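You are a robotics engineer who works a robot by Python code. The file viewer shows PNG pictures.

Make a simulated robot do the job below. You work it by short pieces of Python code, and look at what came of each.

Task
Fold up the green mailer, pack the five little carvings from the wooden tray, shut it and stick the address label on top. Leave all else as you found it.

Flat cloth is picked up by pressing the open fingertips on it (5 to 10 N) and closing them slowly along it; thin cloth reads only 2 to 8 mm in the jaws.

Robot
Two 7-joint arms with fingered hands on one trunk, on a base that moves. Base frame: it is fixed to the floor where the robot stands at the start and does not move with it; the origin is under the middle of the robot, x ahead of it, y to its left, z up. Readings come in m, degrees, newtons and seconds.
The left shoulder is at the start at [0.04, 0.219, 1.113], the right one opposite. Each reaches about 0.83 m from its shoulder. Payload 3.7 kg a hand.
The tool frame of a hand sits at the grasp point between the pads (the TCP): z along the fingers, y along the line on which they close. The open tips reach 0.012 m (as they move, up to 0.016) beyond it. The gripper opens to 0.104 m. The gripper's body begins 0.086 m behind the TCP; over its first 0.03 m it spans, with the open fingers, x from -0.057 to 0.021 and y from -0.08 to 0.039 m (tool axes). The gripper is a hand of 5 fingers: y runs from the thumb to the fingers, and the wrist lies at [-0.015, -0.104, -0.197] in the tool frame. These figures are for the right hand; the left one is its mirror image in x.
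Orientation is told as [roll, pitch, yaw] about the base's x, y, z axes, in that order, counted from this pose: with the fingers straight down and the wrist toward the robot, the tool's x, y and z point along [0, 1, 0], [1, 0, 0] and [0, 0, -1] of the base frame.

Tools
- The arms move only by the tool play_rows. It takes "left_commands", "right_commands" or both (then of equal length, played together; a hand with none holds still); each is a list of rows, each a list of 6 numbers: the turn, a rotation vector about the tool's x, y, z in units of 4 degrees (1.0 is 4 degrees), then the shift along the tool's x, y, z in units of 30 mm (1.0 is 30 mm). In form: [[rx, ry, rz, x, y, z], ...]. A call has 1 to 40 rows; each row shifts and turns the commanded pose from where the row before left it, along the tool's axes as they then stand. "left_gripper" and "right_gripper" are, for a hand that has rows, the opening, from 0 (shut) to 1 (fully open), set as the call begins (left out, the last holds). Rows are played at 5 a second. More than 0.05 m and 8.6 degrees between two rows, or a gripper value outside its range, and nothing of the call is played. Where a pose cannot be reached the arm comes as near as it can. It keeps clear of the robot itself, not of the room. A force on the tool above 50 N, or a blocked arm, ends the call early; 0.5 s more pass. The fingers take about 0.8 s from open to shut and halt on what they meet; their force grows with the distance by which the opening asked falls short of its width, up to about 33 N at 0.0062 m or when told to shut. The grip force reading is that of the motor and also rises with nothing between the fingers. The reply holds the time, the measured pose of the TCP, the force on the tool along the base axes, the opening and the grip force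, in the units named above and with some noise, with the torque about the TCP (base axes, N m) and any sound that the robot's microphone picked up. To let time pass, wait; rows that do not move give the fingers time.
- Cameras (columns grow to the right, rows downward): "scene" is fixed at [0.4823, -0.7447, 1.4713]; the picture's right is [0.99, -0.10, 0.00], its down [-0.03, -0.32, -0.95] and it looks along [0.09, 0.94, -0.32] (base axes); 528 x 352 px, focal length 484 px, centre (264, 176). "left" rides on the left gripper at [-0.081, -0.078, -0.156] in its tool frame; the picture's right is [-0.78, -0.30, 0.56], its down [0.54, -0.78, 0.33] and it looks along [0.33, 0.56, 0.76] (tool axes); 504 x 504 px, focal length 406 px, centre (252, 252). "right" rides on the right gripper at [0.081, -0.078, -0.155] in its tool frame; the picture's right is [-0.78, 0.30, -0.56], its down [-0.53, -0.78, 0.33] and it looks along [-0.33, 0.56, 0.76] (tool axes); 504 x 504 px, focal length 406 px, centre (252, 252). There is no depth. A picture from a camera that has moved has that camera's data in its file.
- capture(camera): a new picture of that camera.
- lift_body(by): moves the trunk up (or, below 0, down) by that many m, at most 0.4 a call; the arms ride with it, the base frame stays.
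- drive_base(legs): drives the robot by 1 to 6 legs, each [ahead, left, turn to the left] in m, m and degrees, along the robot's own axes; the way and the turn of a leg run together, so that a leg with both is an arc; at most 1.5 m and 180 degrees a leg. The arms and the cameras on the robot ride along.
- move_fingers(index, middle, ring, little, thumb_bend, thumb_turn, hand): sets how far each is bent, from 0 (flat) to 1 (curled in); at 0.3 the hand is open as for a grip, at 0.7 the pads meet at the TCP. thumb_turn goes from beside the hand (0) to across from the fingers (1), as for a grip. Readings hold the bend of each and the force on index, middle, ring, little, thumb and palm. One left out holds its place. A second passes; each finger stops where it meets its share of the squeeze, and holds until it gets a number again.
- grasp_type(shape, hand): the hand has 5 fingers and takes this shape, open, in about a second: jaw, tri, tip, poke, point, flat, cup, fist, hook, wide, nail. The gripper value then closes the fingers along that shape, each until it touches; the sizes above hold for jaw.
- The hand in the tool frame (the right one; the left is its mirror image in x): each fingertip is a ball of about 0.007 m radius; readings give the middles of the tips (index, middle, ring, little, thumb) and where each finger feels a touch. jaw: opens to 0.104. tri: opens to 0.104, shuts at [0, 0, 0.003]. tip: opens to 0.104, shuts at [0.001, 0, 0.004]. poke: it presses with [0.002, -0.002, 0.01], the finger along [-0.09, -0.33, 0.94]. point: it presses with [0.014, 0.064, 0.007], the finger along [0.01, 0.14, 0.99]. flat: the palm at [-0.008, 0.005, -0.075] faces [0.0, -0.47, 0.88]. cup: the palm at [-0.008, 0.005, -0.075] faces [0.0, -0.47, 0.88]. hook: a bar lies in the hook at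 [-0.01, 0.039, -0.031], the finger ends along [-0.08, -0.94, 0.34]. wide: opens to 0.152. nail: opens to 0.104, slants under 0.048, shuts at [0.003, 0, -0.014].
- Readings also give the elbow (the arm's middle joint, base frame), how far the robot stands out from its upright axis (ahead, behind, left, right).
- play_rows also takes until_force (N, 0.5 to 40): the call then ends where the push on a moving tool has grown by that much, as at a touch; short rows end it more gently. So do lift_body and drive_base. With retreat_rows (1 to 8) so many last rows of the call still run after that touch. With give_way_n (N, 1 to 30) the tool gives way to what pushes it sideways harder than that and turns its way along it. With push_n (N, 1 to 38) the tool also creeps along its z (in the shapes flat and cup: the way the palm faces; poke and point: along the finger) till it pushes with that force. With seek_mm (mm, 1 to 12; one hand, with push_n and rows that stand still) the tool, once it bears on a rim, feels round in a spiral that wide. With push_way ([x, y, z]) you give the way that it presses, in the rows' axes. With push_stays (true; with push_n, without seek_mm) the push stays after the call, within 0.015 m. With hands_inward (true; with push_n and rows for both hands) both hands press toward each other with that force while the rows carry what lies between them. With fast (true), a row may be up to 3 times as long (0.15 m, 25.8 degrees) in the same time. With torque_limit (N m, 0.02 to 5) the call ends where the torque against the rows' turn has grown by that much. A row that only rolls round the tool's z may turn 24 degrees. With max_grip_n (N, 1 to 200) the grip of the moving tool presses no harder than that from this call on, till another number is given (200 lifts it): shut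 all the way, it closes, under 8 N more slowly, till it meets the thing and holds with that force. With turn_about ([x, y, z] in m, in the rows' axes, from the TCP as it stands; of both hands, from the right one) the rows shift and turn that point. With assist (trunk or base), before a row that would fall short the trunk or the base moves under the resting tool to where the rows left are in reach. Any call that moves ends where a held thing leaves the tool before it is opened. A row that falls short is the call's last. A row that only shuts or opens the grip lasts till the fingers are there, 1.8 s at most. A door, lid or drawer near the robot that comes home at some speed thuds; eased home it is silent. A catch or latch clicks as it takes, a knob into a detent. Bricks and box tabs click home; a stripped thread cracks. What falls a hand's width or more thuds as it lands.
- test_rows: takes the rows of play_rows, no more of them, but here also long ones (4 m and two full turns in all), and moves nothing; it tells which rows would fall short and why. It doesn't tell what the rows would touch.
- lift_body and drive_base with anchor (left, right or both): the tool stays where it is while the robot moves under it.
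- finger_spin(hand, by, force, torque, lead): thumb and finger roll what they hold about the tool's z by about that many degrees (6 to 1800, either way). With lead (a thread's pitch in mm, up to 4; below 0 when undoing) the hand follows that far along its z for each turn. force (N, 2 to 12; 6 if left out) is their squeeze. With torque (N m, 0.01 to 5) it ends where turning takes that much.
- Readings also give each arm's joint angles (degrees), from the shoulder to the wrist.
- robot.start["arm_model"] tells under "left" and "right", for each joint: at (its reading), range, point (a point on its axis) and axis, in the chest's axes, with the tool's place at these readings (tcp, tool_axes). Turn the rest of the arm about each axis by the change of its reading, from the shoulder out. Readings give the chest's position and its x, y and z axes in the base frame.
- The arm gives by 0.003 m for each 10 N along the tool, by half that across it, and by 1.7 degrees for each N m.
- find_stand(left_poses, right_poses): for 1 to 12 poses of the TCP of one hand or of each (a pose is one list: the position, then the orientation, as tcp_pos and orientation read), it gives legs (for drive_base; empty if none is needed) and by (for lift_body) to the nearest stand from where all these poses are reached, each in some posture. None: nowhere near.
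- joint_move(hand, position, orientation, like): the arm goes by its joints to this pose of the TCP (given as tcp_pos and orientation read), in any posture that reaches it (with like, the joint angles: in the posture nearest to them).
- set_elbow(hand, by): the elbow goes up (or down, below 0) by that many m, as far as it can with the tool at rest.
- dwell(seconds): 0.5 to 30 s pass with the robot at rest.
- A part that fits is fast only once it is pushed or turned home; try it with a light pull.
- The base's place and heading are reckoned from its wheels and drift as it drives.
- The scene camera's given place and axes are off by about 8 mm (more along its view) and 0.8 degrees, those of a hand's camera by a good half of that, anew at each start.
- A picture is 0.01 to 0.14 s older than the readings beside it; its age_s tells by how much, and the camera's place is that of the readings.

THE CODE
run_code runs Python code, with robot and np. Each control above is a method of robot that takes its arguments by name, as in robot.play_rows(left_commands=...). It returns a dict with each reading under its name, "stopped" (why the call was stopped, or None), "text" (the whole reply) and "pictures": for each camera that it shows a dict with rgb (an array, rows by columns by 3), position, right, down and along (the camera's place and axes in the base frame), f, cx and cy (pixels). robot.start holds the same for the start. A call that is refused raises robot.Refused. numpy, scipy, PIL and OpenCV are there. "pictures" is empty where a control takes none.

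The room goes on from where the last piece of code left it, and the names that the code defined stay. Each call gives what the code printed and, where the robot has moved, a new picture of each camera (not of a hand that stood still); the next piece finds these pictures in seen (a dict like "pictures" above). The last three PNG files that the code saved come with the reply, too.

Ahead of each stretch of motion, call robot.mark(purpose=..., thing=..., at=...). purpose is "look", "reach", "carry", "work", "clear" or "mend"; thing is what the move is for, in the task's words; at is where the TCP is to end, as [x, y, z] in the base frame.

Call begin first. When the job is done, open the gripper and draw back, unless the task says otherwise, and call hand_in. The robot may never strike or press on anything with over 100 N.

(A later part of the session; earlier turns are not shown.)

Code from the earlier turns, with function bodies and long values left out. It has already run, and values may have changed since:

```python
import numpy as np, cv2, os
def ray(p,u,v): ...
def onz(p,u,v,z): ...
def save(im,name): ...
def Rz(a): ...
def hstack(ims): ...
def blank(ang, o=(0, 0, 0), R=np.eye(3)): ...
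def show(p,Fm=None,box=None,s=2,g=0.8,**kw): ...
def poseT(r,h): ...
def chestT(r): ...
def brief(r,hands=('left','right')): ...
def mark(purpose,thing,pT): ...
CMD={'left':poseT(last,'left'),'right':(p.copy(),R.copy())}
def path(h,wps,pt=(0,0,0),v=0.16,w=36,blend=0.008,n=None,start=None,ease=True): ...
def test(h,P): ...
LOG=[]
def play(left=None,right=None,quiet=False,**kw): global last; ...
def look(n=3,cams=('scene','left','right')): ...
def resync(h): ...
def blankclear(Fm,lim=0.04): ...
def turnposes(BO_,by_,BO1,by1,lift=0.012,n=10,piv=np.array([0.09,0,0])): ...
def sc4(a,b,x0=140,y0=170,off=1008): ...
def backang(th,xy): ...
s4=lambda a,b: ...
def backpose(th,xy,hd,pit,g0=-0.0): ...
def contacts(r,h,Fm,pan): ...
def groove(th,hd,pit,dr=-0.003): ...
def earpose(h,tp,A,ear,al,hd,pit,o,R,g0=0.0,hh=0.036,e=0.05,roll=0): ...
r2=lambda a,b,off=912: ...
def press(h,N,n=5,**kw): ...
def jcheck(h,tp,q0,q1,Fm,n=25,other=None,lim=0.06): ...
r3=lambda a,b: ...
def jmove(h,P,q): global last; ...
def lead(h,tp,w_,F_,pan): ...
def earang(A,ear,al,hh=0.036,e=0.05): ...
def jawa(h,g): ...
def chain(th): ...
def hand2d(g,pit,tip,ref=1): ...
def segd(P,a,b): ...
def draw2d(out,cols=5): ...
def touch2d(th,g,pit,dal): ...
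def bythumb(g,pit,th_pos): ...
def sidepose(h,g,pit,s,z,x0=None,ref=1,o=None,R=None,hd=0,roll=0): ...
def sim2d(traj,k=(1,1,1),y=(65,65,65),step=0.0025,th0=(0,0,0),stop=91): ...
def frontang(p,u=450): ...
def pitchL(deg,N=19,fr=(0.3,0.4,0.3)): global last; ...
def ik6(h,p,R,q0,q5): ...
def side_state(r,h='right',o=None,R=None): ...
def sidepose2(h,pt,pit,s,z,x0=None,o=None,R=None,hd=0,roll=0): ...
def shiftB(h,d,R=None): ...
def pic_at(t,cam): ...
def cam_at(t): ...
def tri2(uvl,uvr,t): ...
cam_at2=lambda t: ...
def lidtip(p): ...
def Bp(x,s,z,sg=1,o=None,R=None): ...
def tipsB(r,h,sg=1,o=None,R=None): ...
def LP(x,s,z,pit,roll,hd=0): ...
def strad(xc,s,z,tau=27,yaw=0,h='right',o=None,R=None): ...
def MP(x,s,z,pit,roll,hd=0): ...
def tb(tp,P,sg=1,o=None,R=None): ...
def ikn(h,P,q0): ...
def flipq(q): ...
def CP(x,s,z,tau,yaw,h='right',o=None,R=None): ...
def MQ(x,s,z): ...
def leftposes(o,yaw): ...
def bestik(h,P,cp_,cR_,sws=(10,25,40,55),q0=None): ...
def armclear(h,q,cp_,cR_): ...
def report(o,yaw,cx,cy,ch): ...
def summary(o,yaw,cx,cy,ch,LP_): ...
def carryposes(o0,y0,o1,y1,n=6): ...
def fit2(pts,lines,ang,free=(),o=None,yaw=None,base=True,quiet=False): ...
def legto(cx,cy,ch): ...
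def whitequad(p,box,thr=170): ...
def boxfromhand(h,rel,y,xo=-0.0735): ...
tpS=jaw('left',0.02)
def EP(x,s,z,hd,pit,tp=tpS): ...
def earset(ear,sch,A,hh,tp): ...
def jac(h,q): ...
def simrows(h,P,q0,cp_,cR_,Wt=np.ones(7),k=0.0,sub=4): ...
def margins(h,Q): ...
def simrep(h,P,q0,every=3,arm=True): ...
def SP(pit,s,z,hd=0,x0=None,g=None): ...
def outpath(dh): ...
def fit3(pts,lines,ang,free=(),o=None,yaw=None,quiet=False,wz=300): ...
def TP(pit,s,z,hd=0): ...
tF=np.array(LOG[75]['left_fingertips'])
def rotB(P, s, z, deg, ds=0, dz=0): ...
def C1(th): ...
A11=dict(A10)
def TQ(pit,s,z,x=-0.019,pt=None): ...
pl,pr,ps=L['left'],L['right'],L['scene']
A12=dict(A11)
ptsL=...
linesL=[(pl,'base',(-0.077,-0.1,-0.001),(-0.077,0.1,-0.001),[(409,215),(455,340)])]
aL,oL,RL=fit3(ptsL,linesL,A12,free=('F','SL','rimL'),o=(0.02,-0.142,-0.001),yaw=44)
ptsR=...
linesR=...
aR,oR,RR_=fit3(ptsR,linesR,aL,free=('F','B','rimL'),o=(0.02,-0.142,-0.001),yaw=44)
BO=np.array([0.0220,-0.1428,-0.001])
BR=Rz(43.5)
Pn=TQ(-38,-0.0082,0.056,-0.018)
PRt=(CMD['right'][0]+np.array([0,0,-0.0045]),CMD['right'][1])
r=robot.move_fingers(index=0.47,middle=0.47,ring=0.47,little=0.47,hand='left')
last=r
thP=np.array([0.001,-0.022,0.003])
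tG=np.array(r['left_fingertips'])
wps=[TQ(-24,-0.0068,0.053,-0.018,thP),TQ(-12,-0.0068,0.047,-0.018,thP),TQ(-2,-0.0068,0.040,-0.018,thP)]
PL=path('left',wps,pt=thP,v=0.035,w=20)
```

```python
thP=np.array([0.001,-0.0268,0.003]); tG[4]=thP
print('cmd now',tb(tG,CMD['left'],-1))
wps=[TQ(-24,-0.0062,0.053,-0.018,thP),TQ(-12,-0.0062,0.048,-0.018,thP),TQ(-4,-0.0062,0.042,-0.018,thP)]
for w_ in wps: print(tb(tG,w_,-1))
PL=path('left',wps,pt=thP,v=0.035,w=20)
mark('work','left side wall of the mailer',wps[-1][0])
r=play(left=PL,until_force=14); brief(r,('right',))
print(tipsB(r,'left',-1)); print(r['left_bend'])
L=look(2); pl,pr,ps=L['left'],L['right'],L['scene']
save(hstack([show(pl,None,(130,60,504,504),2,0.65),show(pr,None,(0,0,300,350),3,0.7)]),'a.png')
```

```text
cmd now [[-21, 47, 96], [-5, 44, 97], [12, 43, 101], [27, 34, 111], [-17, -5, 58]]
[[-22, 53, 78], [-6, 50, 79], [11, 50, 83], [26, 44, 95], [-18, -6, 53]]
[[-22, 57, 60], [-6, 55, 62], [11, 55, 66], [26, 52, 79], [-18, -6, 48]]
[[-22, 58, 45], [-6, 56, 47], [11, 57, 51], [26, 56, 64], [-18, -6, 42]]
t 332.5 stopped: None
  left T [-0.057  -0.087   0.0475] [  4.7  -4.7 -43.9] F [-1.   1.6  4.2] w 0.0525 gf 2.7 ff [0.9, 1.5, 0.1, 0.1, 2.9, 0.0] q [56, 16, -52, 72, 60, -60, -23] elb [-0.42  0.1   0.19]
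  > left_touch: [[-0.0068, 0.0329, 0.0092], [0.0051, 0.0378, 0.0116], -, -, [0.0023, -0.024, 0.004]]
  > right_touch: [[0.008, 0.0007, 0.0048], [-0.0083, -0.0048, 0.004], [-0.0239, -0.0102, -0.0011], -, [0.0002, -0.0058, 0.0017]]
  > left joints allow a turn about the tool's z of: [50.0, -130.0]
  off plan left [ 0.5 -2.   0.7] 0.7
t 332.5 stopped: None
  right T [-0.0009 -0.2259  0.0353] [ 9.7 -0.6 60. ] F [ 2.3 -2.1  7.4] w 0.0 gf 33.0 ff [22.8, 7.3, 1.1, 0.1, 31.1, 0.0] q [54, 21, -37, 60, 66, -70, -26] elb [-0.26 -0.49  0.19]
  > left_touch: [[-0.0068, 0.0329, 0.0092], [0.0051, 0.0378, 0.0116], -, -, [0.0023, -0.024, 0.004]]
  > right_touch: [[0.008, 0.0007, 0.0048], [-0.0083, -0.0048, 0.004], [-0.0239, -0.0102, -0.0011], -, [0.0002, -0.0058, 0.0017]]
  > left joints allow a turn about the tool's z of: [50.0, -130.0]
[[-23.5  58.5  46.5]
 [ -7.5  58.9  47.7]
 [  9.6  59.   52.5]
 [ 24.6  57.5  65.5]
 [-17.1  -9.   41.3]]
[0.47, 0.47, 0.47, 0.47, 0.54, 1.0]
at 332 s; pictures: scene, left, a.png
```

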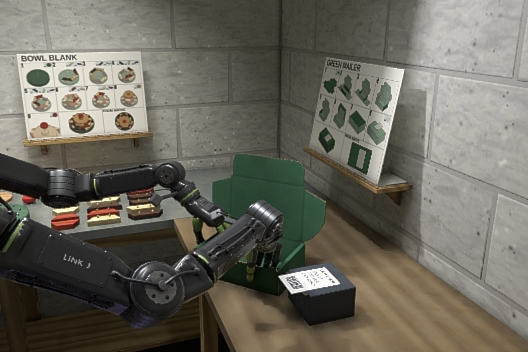

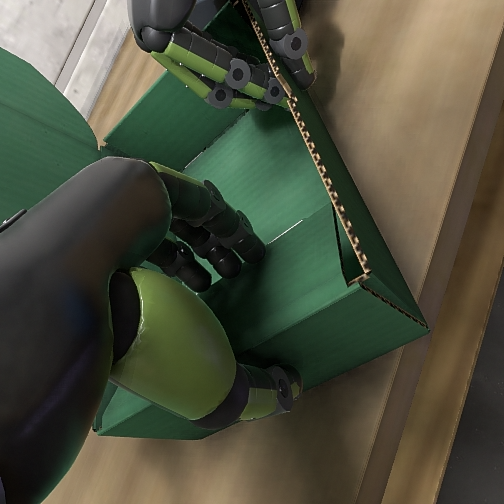

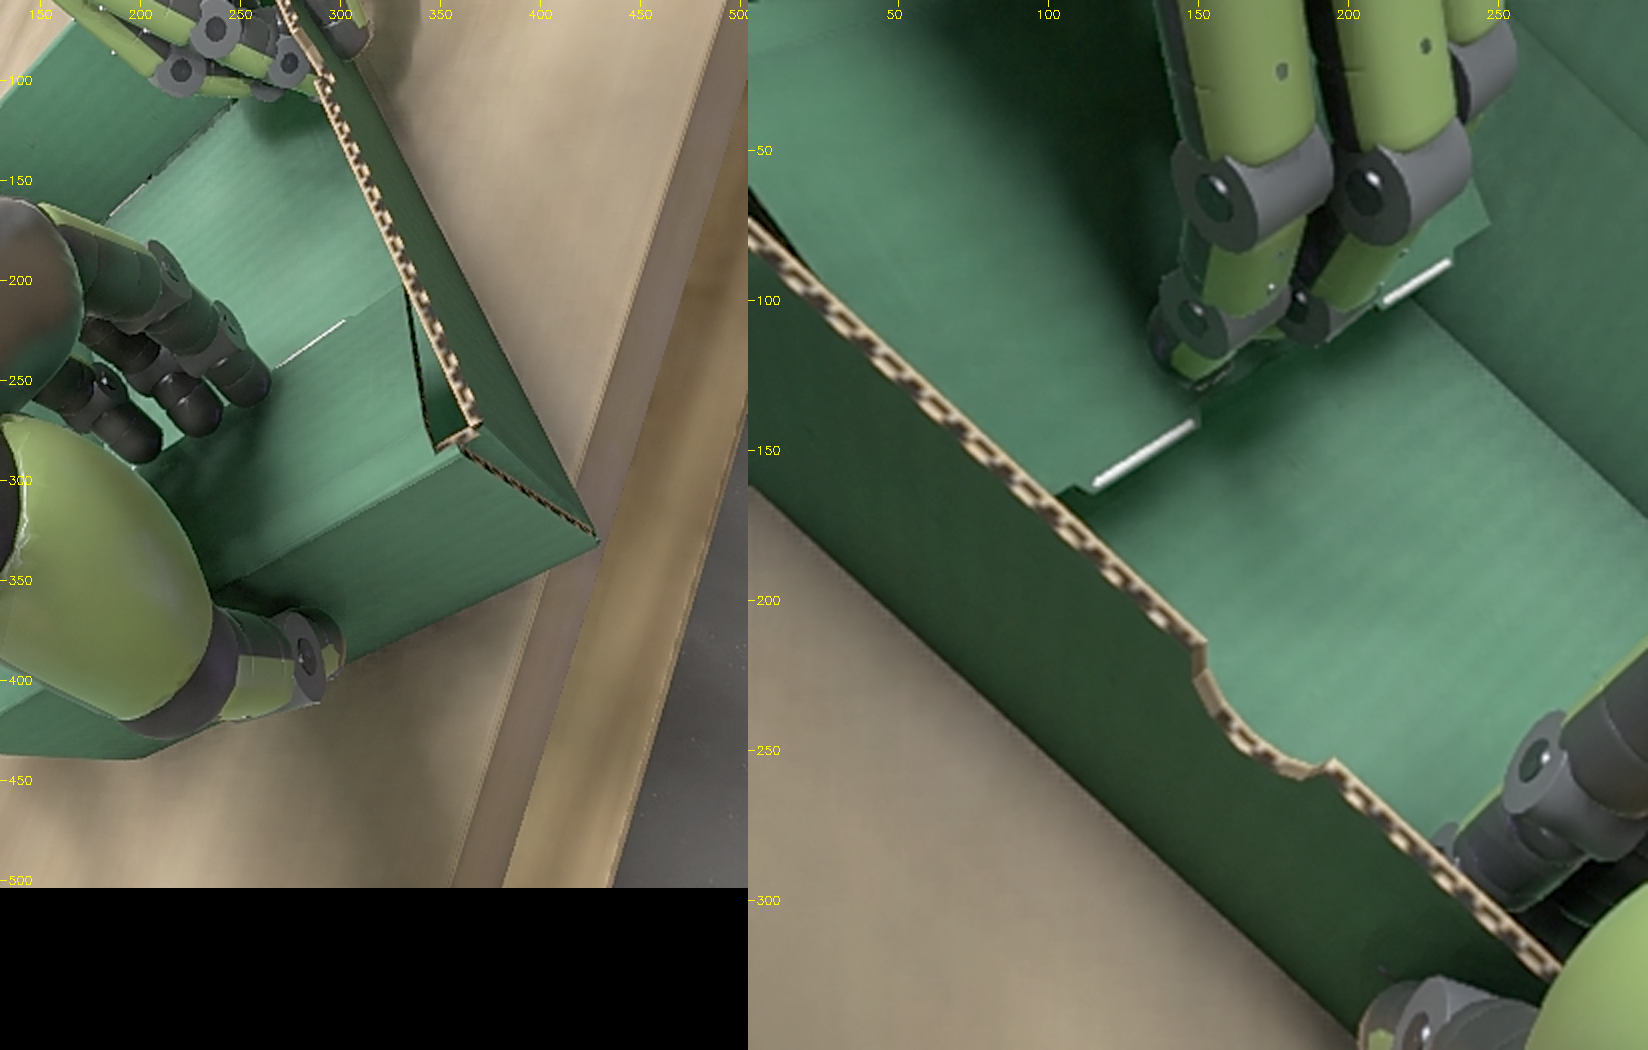

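```python
mark('work','left side wall of the mailer',poseT(last,'left')[0])
r=robot.move_fingers(index=0.76,middle=0.76,ring=0.76,little=0.6,hand='left'); last=r; LOG.append(r); brief(r)
print(r['left_bend']); print(tipsB(r,'left',-1)); print(np.array(r['left_fingertips']))
L=look(2); pl,pr,ps=L['left'],L['right'],L['scene']
save(hstack([show(pl,None,(130,60,504,504),2,0.65),show(pr,None,(0,0,300,350),3,0.7)]),'a.png')
```

```text
t 333.8 stopped: None
  left T [-0.0541 -0.0885  0.0479] [  4.9  -4.5 -44.1] F [ 1.8 -0.6  4. ] w 0.0402 gf 5.1 ff [0.0, 0.0, 5.8, 0.0, 4.4, 0.0] q [56, 16, -52, 71, 60, -60, -23] elb [-0.42  0.1   0.19]
  right T [-0.0009 -0.226   0.0352] [ 9.8 -0.6 60.1] F [-0.1 -3.   9.1] w 0.0 gf 32.6 ff [22.8, 5.6, 1.5, 0.1, 30.6, 0.1] q [54, 21, -37, 60, 66, -70, -26] elb [-0.26 -0.49  0.19]
  > left_mean force: [-0.33, 0.26, 3.9]
  > left_touch: [-, -, [0.0292, -0.0004, -0.0012], -, [0.0024, -0.0277, 0.0039]]
  > right_mean force: [1.62, -2.47, 8.63]
  > right_touch: [[0.0077, 0.0001, 0.0054], [-0.0103, -0.0067, 0.003], [-0.0236, -0.0099, -0.0011], -, [-0.0001, -0.0061, 0.0017]]
[0.58, 0.57, 0.73, 0.59, 0.55, 1.0]
[[-22.   48.2  44.6]
 [ -5.   47.8  47.3]
 [  7.4  27.4  58.5]
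 [ 24.1  45.4  65.8]
 [-17.1  -7.3  41.8]]
[[-0.0056  0.0224  0.0046]
 [ 0.0116  0.023   0.0035]
 [ 0.0259  0.0041 -0.0081]
 [ 0.0423  0.0233 -0.0125]
 [ 0.0018 -0.0329  0.0037]]
at 334 s; pictures: scene, left, a.png
```

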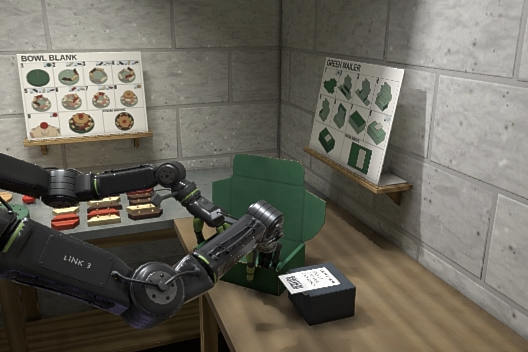

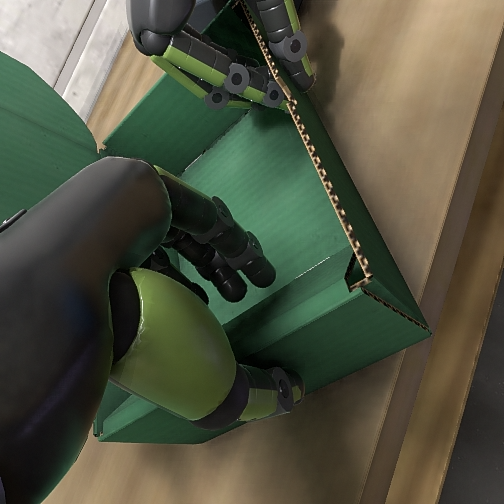

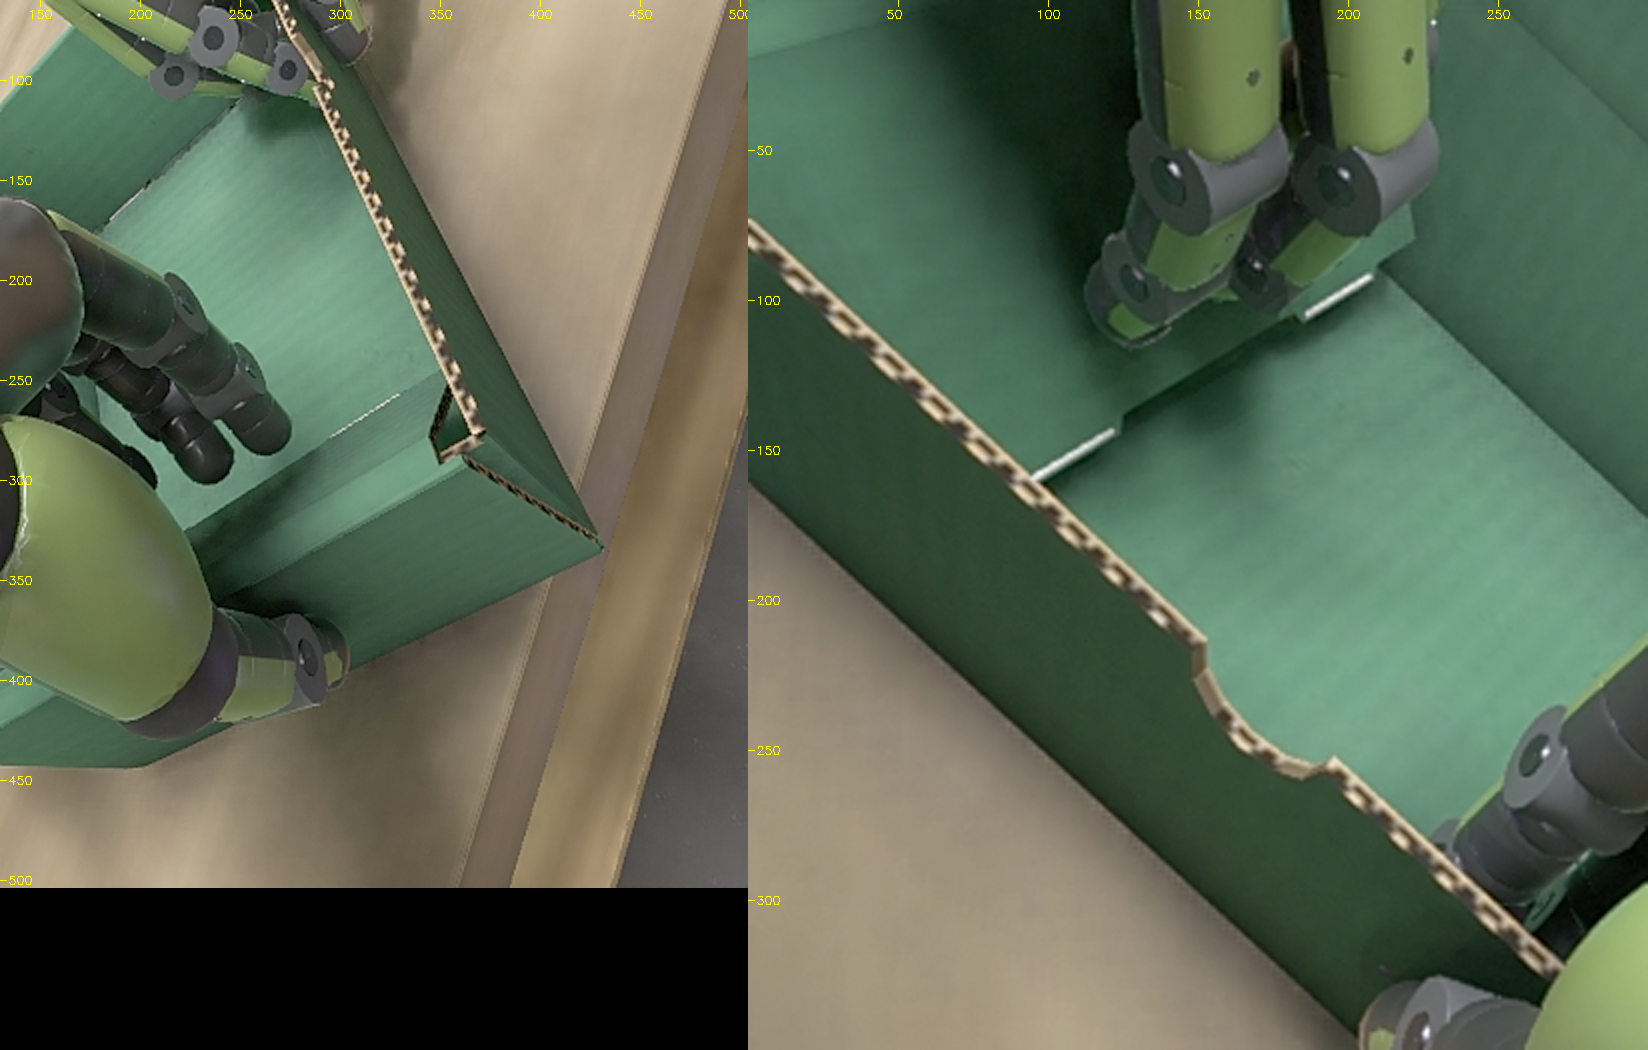

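```python
r=robot.dwell(seconds=1.0); last=r; LOG.append(r); brief(r)
print(r['left_bend']); print(tipsB(r,'left',-1)); print(np.array(r['left_fingertips']))
L=look(2); pl,pr,ps=L['left'],L['right'],L['scene']
save(hstack([show(pl,None,(130,60,504,504),2,0.65),show(pr,None,(0,0,300,350),3,0.7)]),'a.png')
```

```text
t 334.8 stopped: None
  left T [-0.0542 -0.0884  0.0478] [  5.   -4.6 -44.1] F [ 0.6 -0.9  3.1] w 0.0398 gf 4.7 ff [0.0, 0.0, 5.5, 0.0, 4.4, 0.0] q [56, 16, -52, 71, 60, -60, -23] elb [-0.42  0.1   0.2 ]
  right T [-0.001  -0.2259  0.0352] [ 9.8 -0.6 60.1] F [-0.1 -2.8  9.1] w 0.0 gf 33.2 ff [22.6, 6.4, 1.8, 0.0, 31.4, 0.0] q [54, 21, -37, 60, 66, -70, -26] elb [-0.26 -0.49  0.19]
  > left_mean force: [1.75, -0.05, 3.53]
  > left_touch: [-, -, [0.0293, 0.0, -0.0012], -, [0.0024, -0.0268, 0.0043]]
  > right_mean force: [1.25, -2.79, 8.71]
  > right_touch: [[0.0074, 0.0001, 0.0043], [-0.0106, -0.0064, 0.0031], [-0.0249, -0.0103, -0.001], -, [0.0003, -0.0061, 0.0018]]
[0.58, 0.57, 0.73, 0.59, 0.55, 1.0]
[[-22.   48.   44.6]
 [ -5.   47.7  47.2]
 [  7.4  27.3  58.5]
 [ 24.2  45.3  65.8]
 [-16.4  -6.5  41.7]]
[[-0.0056  0.0224  0.0046]
 [ 0.0116  0.023   0.0035]
 [ 0.0259  0.0041 -0.0081]
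 [ 0.0423  0.0233 -0.0125]
 [ 0.0024 -0.0319  0.0038]]
at 335 s; pictures: scene, a.png
```

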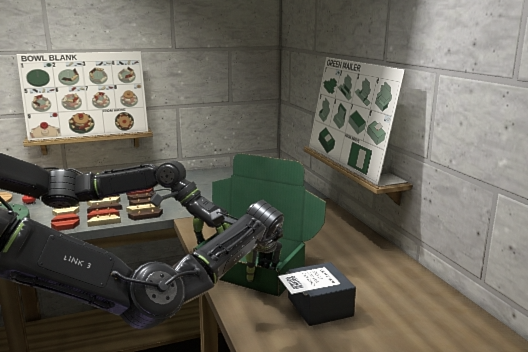

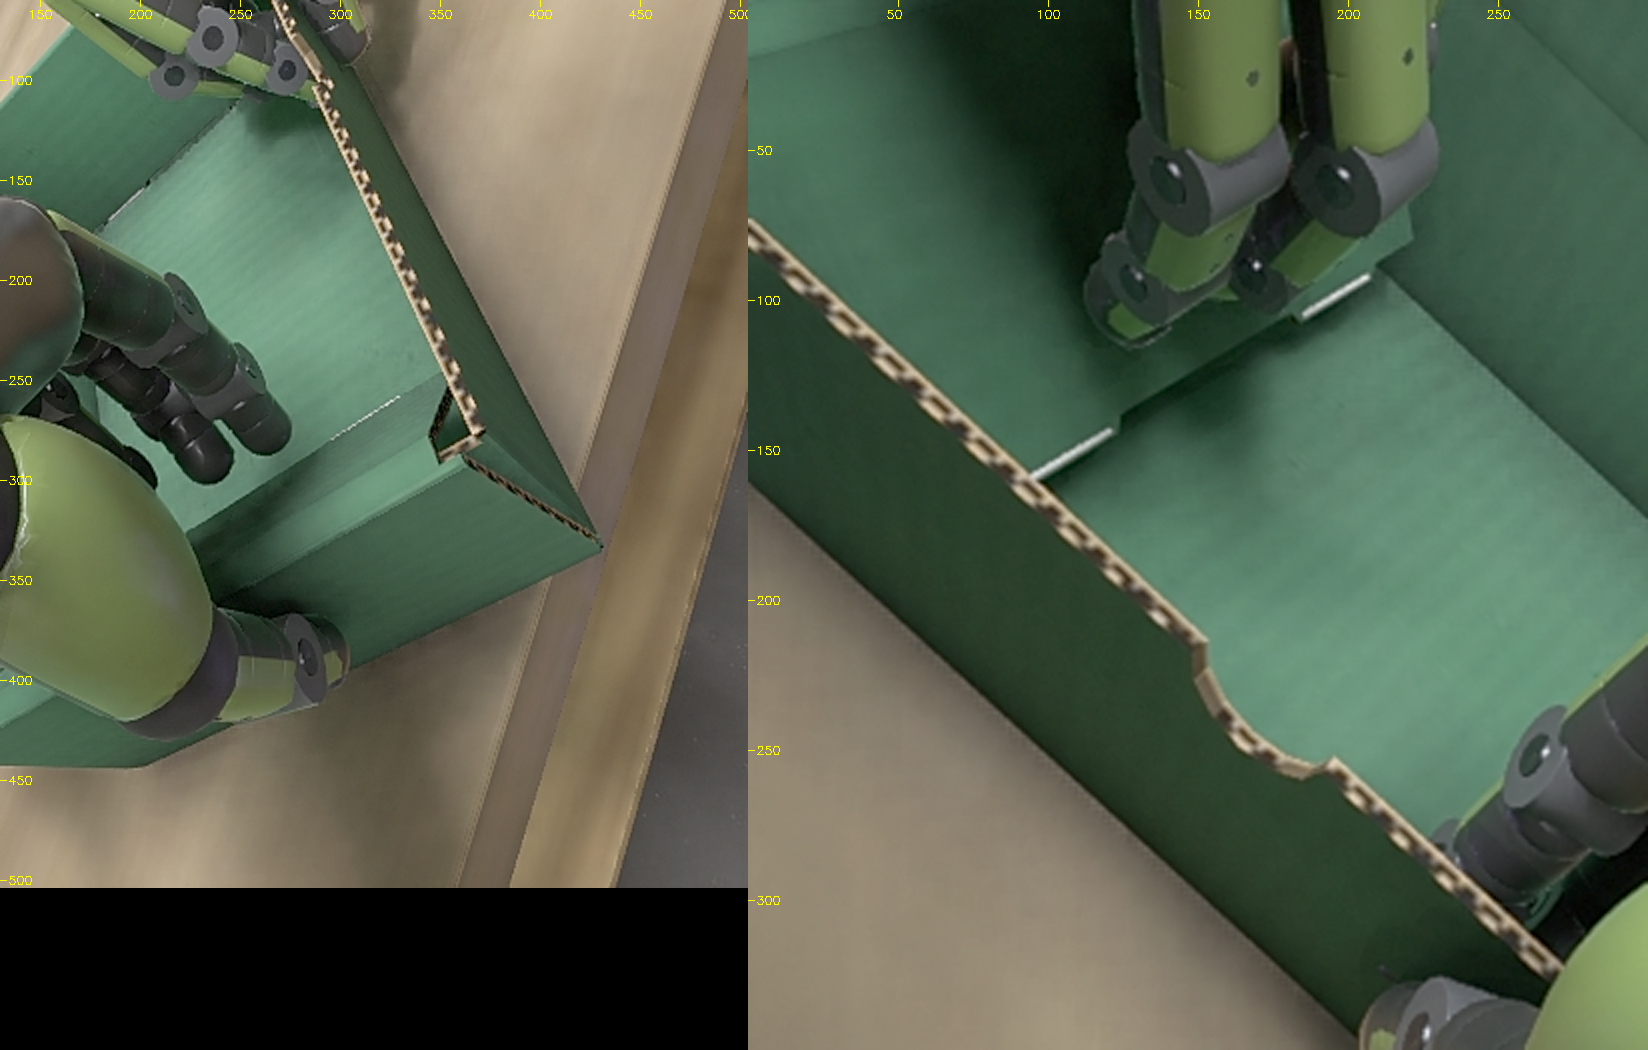

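```python
print(tb(np.zeros((1,3)),CMD['left'],-1))
Pz=TQ(0,0.0035,0.041,-0.017,np.zeros(3))
print(tb(tpS,Pz,-1))
PL=path('left',[Pz],n=4,ease=False)+[Pz]*3
mark('work','left side wall of the mailer',Pz[0])
r=play(left=PL,left_gripper=0.0,max_grip_n=7); brief(r,('right',))
print(r['left_bend']); print(tipsB(r,'left',-1)); print(np.array(r['left_fingertips']))
L=look(2); pl,pr,ps=L['left'],L['right'],L['scene']
save(hstack([show(pl,None,(130,60,504,504),2,0.65),show(pr,None,(0,0,300,350),3,0.7)]),'a.png')
```

```text
[[-18, 20, 47]]
[[-22, 12, 37], [-5, 11, 38], [10, 11, 43], [24, 12, 57], [-17, -6, 38]]
t 336.7 stopped: None
  left T [-0.0674 -0.0771  0.0399] [  4.7  -0.7 -44.1] F [ 1.9 -3.6  1.9] w 0.0148 gf 7.6 ff [5.5, 2.2, 0.1, 0.2, 4.8, 0.0] q [56, 17, -53, 72, 60, -64, -22] elb [-0.42  0.1   0.2 ]
  > left_mean force: [2.33, -2.25, 0.94]
  > left_touch: [[-0.0058, 0.0087, 0.006], [0.0116, 0.0084, 0.0061], -, [0.0417, 0.0035, -0.0102], [-0.0009, -0.0133, 0.0029]]
  > right_mean force: [-0.53, 0.36, 7.98]
  > right_touch: [[0.0065, 0.0007, 0.0045], [-0.0103, -0.0046, 0.0033], [-0.0245, -0.0098, -0.0007], -, [-0.0005, -0.0059, 0.0013]]
  > left joints allow a turn about the tool's z of: [50.0, -140.0]
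  off plan left [ 1.  -4.9 -1.1] 0.8
t 336.7 stopped: None
  right T [-0.0007 -0.225   0.0349] [ 9.8 -0.6 60.3] F [0.1 1.  8.5] w 0.0 gf 33.3 ff [21.9, 7.0, 3.1, 0.0, 31.1, 0.0] q [54, 21, -37, 60, 66, -70, -26] elb [-0.26 -0.49  0.19]
  > left_mean force: [2.33, -2.25, 0.94]
  > left_touch: [[-0.0058, 0.0087, 0.006], [0.0116, 0.0084, 0.0061], -, [0.0417, 0.0035, -0.0102], [-0.0009, -0.0133, 0.0029]]
  > right_mean force: [-0.53, 0.36, 7.98]
  > right_touch: [[0.0065, 0.0007, 0.0045], [-0.0103, -0.0046, 0.0033], [-0.0245, -0.0098, -0.0007], -, [-0.0005, -0.0059, 0.0013]]
  > left joints allow a turn about the tool's z of: [50.0, -140.0]
[0.65, 0.66, 0.63, 0.7, 0.61, 1.0]
[[-25.   19.9  35. ]
 [ -7.1  20.3  37.3]
 [  7.9  23.2  42.3]
 [ 21.3  14.8  55.9]
 [-19.8 -10.3  36.8]]
[[-0.0063  0.0118  0.0046]
 [ 0.0117  0.013   0.0038]
 [ 0.0269  0.0166  0.    ]
 [ 0.0418  0.0089 -0.0125]
 [ 0.0004 -0.0181  0.003 ]]
at 337 s; pictures: scene, left, a.png
```

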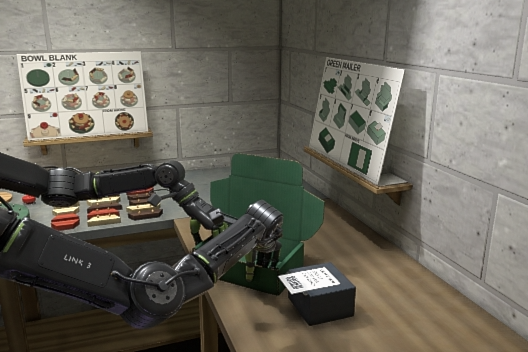

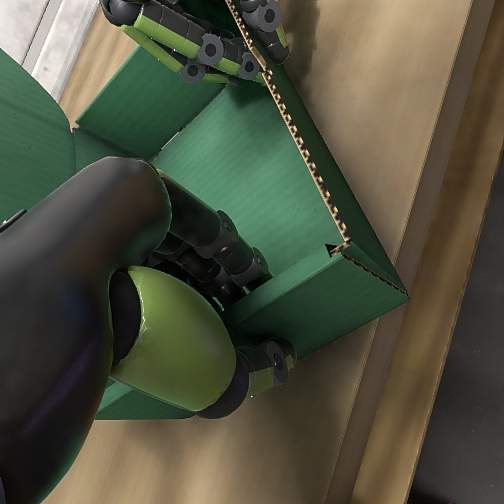

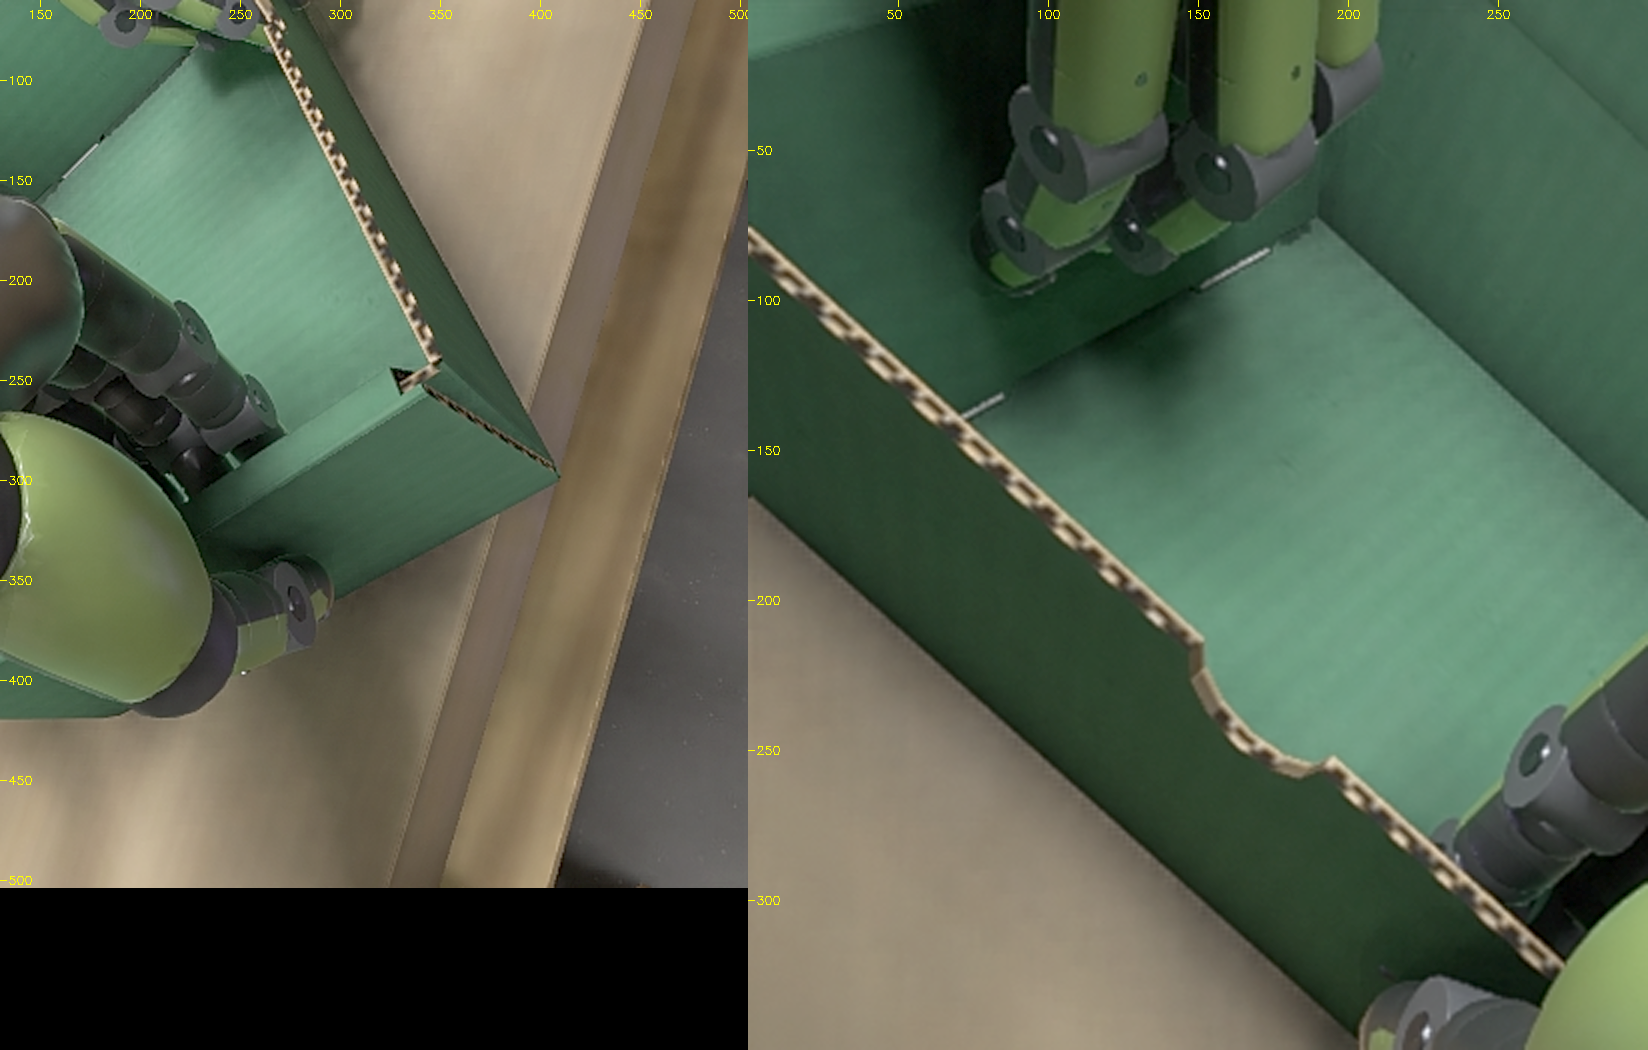

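```python
mark('work','left side wall of the mailer',CMD['left'][0])
r=play(left=[CMD['left']]*5,left_gripper=0.0,max_grip_n=16); 
print(r['left_bend']); print(tipsB(r,'left',-1)); print(np.array(r['left_fingertips']))
L=look(2); pl,pr,ps=L['left'],L['right'],L['scene']
save(hstack([show(pl,None,(200,180,450,430),4,0.65),show(pr,None,(0,0,250,250),4,0.6)]),'a.png')
```

```text
t 338.0 stopped: None
  left T [-0.068  -0.0762  0.0416] [  4.7  -0.8 -44. ] F [ 1.2 -2.2  2.4] w 0.0112 gf 16.0 ff [10.8, 4.4, 0.1, 0.8, 14.1, 0.0] q [56, 17, -53, 72, 60, -64, -22] elb [-0.42  0.11  0.2 ]
  > left_mean force: [1.56, -2.16, 1.93]
  > left_touch: [[-0.0049, 0.0077, 0.0059], [0.0107, 0.0072, 0.0052], -, [0.0427, 0.0021, -0.0103], [-0.0003, -0.0139, 0.0033]]
  > right_mean force: [-0.59, 1.23, 7.65]
  > right_touch: [[0.0066, 0.0001, 0.0043], [-0.0097, -0.0051, 0.0034], [-0.0248, -0.0104, -0.0005], -, [-0.0005, -0.0059, 0.0015]]
  > left joints allow a turn about the tool's z of: [50.0, -140.0]
  off plan left [ 0.4 -4.1  0.6] 0.8
[0.66, 0.67, 0.67, 0.7, 0.61, 1.0]
[[-24.2  18.   36.1]
 [ -8.1  17.1  38.4]
 [  8.6  18.3  44.1]
 [ 22.3  11.4  56.6]
 [-19.6 -11.3  38.4]]
[[-0.0057  0.0109  0.0052]
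 [ 0.0106  0.0108  0.0043]
 [ 0.0276  0.0128  0.    ]
 [ 0.0426  0.0067 -0.0114]
 [ 0.0004 -0.0181  0.003 ]]
at 338 s; pictures: scene, left, a.png
```

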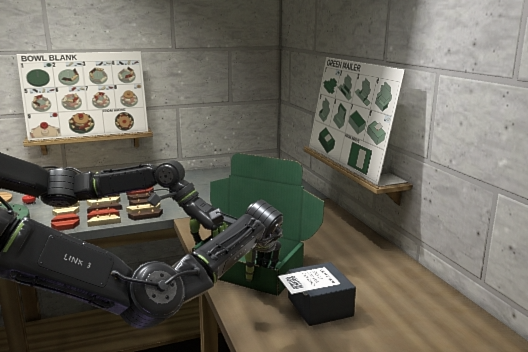

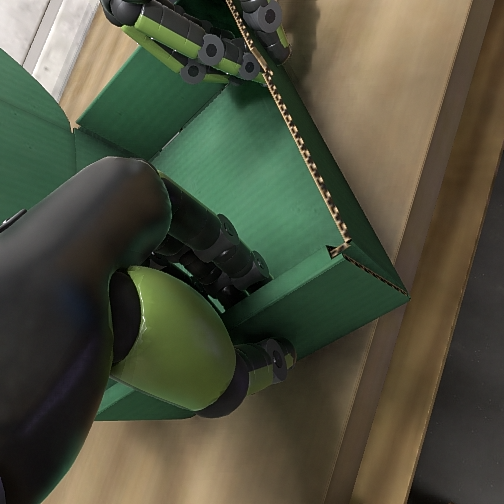

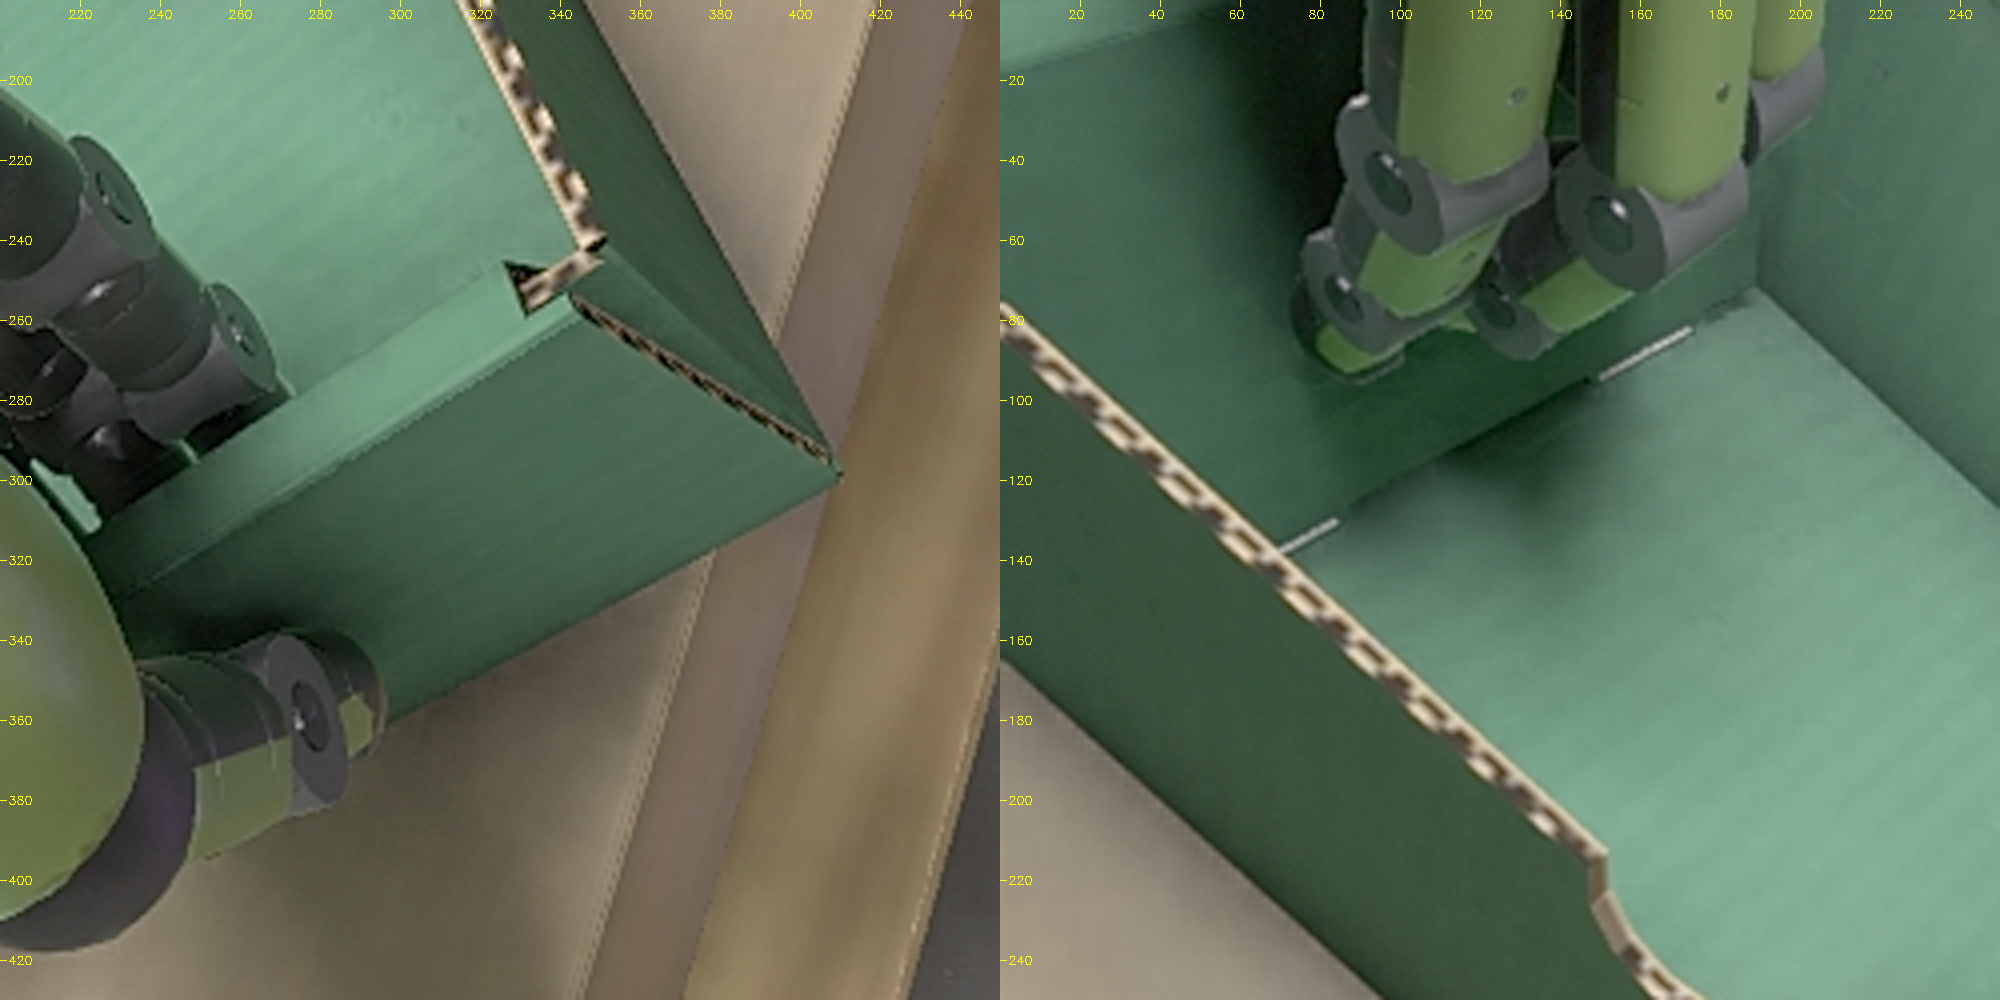

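```python
L=look(4); pl,pr,ps=L['left'],L['right'],L['scene']
linesR=[(pr,'F',(-0.144,-0.1),(-0.144,0.1),[(0,78),(149,213),(197,257),(268,322)]),(pr,'base',(0.075,-0.1,0.001),(0.075,0.1,0.001),[(190,72),(250,125)]),(pr,'base',(-0.077,-0.1,-0.001),(-0.077,0.1,-0.001),[(0,165),(95,250)])]
def Bc(X,o=None,R=None):
    o=BO if o is None else o; R=BR if R is None else R
    v=(np.array(X)-o-[0,0,.001])@R; return np.round(np.array([v[0],0.117-v[1],v[2]])*1000,1)
for uv in ((150,94.5),(172.5,82),(84,130.5),(189,72)): print('tab',Bc(onz(pr,*uv,0.001)))
# slots as seen earlier from this camera
for uv in ((120,75),(150,60),(154,63),(59,103),(64,107)): print('slot',Bc(onz(pr,*uv,0.0)))
save(show(pl,None,(300,220,380,290),12,0.6),'a.png'); save(show(pr,None,(130,50,210,110),12,0.5),'b.png')
for nm,uv in (('C1',(343,253.5)),('C2',(326,245.5)),('rimC1',(331.5,258.5)),('ear',(350,244)),('ear2',(331,252))):
    o_,d_=ray(pl,*uv); ob=(o_-BO-[0,0,.001])@BR; db=d_@BR
    print(nm,[Bc(o_+d_*((x-ob[0])/db[0])).tolist() for x in (-0.0725,-0.076)],Bc(onz(pl,*uv,0.0705)), np.round(db,2))
```

```text
tab [29.6 21.2  1. ]
tab [53.1 21.   1. ]
tab [-27.2  21.3   1. ]
tab [72.6 20.3  1. ]
slot [25.2 -1.1 -0. ]
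slot [55.1 -1.7  0. ]
slot [55.6  1.6  0. ]
slot [-24.1  -1.5   0. ]
slot [-23.8   2.1   0. ]
C1 [[-72.5, 4.6, 53.5], [-76.0, -2.0, 65.3]] [-77.6  -4.9  70.5] [ 0.25 -0.47 -0.84]
C2 [[-72.5, 2.9, 67.8], [-76.0, -3.5, 78.3]] [-73.4   1.3  70.5] [ 0.27 -0.5  -0.82]
rimC1 [[-72.5, -2.9, 68.3], [-76.0, -8.8, 78.7]] [-73.2  -4.2  70.5] [ 0.28 -0.47 -0.83]
ear [[-72.5, 15.1, 38.5], [-76.0, 7.5, 51.6]] [-81.1  -3.3  70.5] [ 0.23 -0.49 -0.84]
ear2 [[-72.5, 0.8, 65.8], [-76.0, -5.5, 76.5]] [-74.   -1.9  70.5] [ 0.27 -0.49 -0.83]
at 338 s; pictures: a.png, b.png
```

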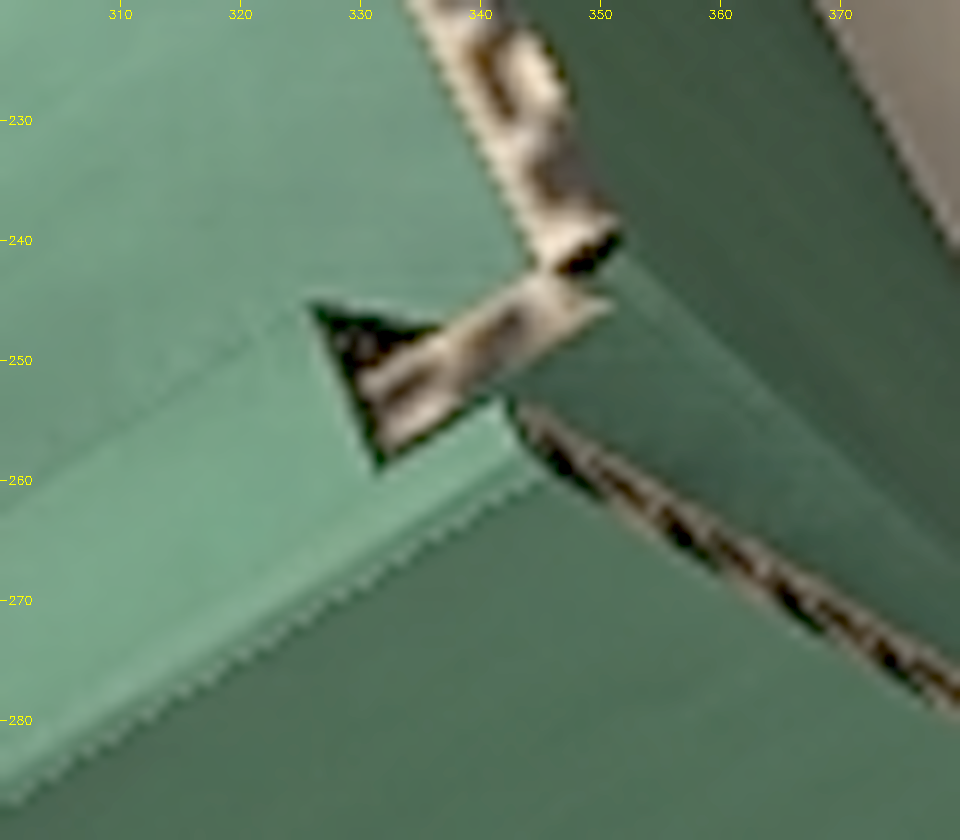

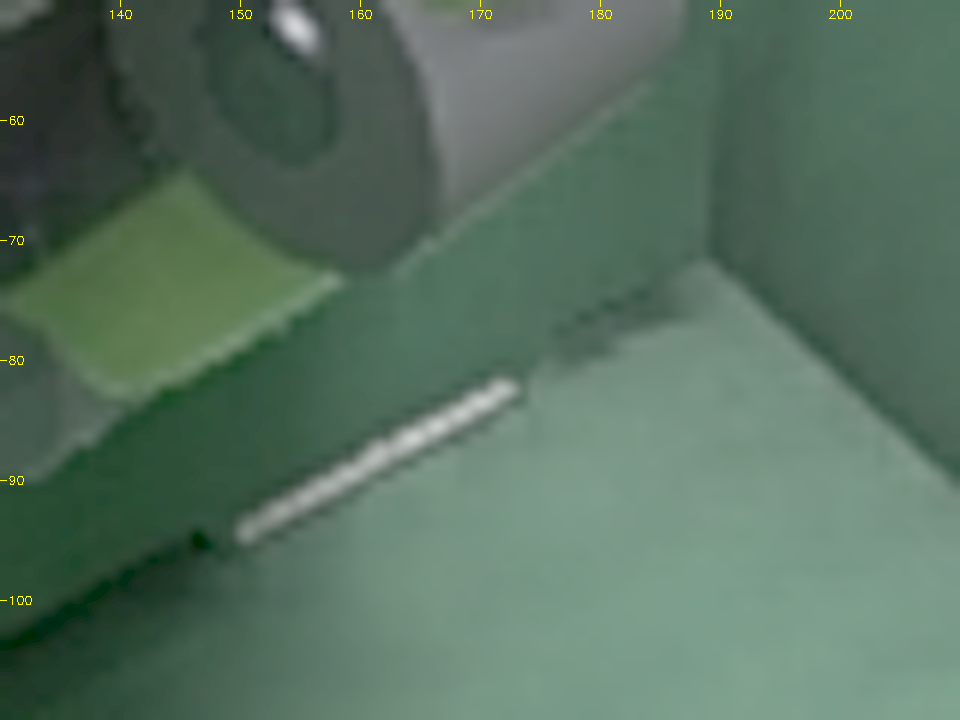

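```python
Pq=rotB(CMD['left'],0.002,0.037,-15,0.001,0.0)
PL=path('left',[Pq],pt=(0,-0.003,0.004),w=14)
mark('work','left side wall of the mailer',Pq[0])
r=play(left=PL,left_gripper=0.0,max_grip_n=25); brief(r,('right',))
print(r['left_bend']); print(tipsB(r,'left',-1)); print(np.array(r['left_fingertips']))
L=look(2); pl,pr,ps=L['left'],L['right'],L['scene']
save(hstack([show(pl,None,(200,180,450,430),4,0.65),show(pr,None,(0,0,250,250),4,0.6)]),'a.png')
```

```text
t 340.1 stopped: None
  left T [-0.0697 -0.0735  0.0411] [  4.2 -14.9 -44.1] F [-4.3  0.7  4.8] w 0.0031 gf 25.5 ff [11.3, 5.4, 0.3, 6.7, 27.6, 0.1] q [48, 22, -47, 78, 65, -52, -29] elb [-0.46  0.12  0.17]
  > left_touch: [[-0.007, -0.0017, 0.0022], [0.0123, -0.0003, 0.0017], -, [0.0421, 0.0061, -0.0125], [-0.0007, -0.0115, 0.003]]
  > right_touch: [[0.0063, -0.0002, 0.0045], [-0.0096, -0.005, 0.0032], [-0.0249, -0.0097, -0.0008], -, [0.0, -0.0065, 0.0017]]
  > left joints allow a turn about the tool's z of: [70.0, -130.0]
  off plan left [-1.2 -1.4 -0.1] 0.5
t 340.1 stopped: None
  right T [-0.0015 -0.2237  0.0357] [ 9.7 -0.7 60.2] F [1.9 0.6 7. ] w 0.0 gf 33.1 ff [22.4, 7.0, 3.1, 0.0, 30.0, 0.0] q [54, 21, -37, 60, 66, -70, -26] elb [-0.26 -0.49  0.19]
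  > left_touch: [[-0.007, -0.0017, 0.0022], [0.0123, -0.0003, 0.0017], -, [0.0421, 0.0061, -0.0125], [-0.0007, -0.0115, 0.003]]
  > right_touch: [[0.0063, -0.0002, 0.0045], [-0.0096, -0.005, 0.0032], [-0.0249, -0.0097, -0.0008], -, [0.0, -0.0065, 0.0017]]
  > left joints allow a turn about the tool's z of: [70.0, -130.0]
[0.71, 0.71, 0.7, 0.69, 0.62, 1.0]
[[-25.4   7.6  37.5]
 [ -7.5   8.8  40. ]
 [  8.7  11.5  46.8]
 [ 21.8   6.9  56.5]
 [-20.2 -10.3  35. ]]
[[-0.007   0.0026  0.004 ]
 [ 0.0109  0.0052  0.0034]
 [ 0.0273  0.0102 -0.0012]
 [ 0.0414  0.0088 -0.0106]
 [-0.0009 -0.0151  0.0023]]
at 340 s; pictures: scene, left, a.png
```

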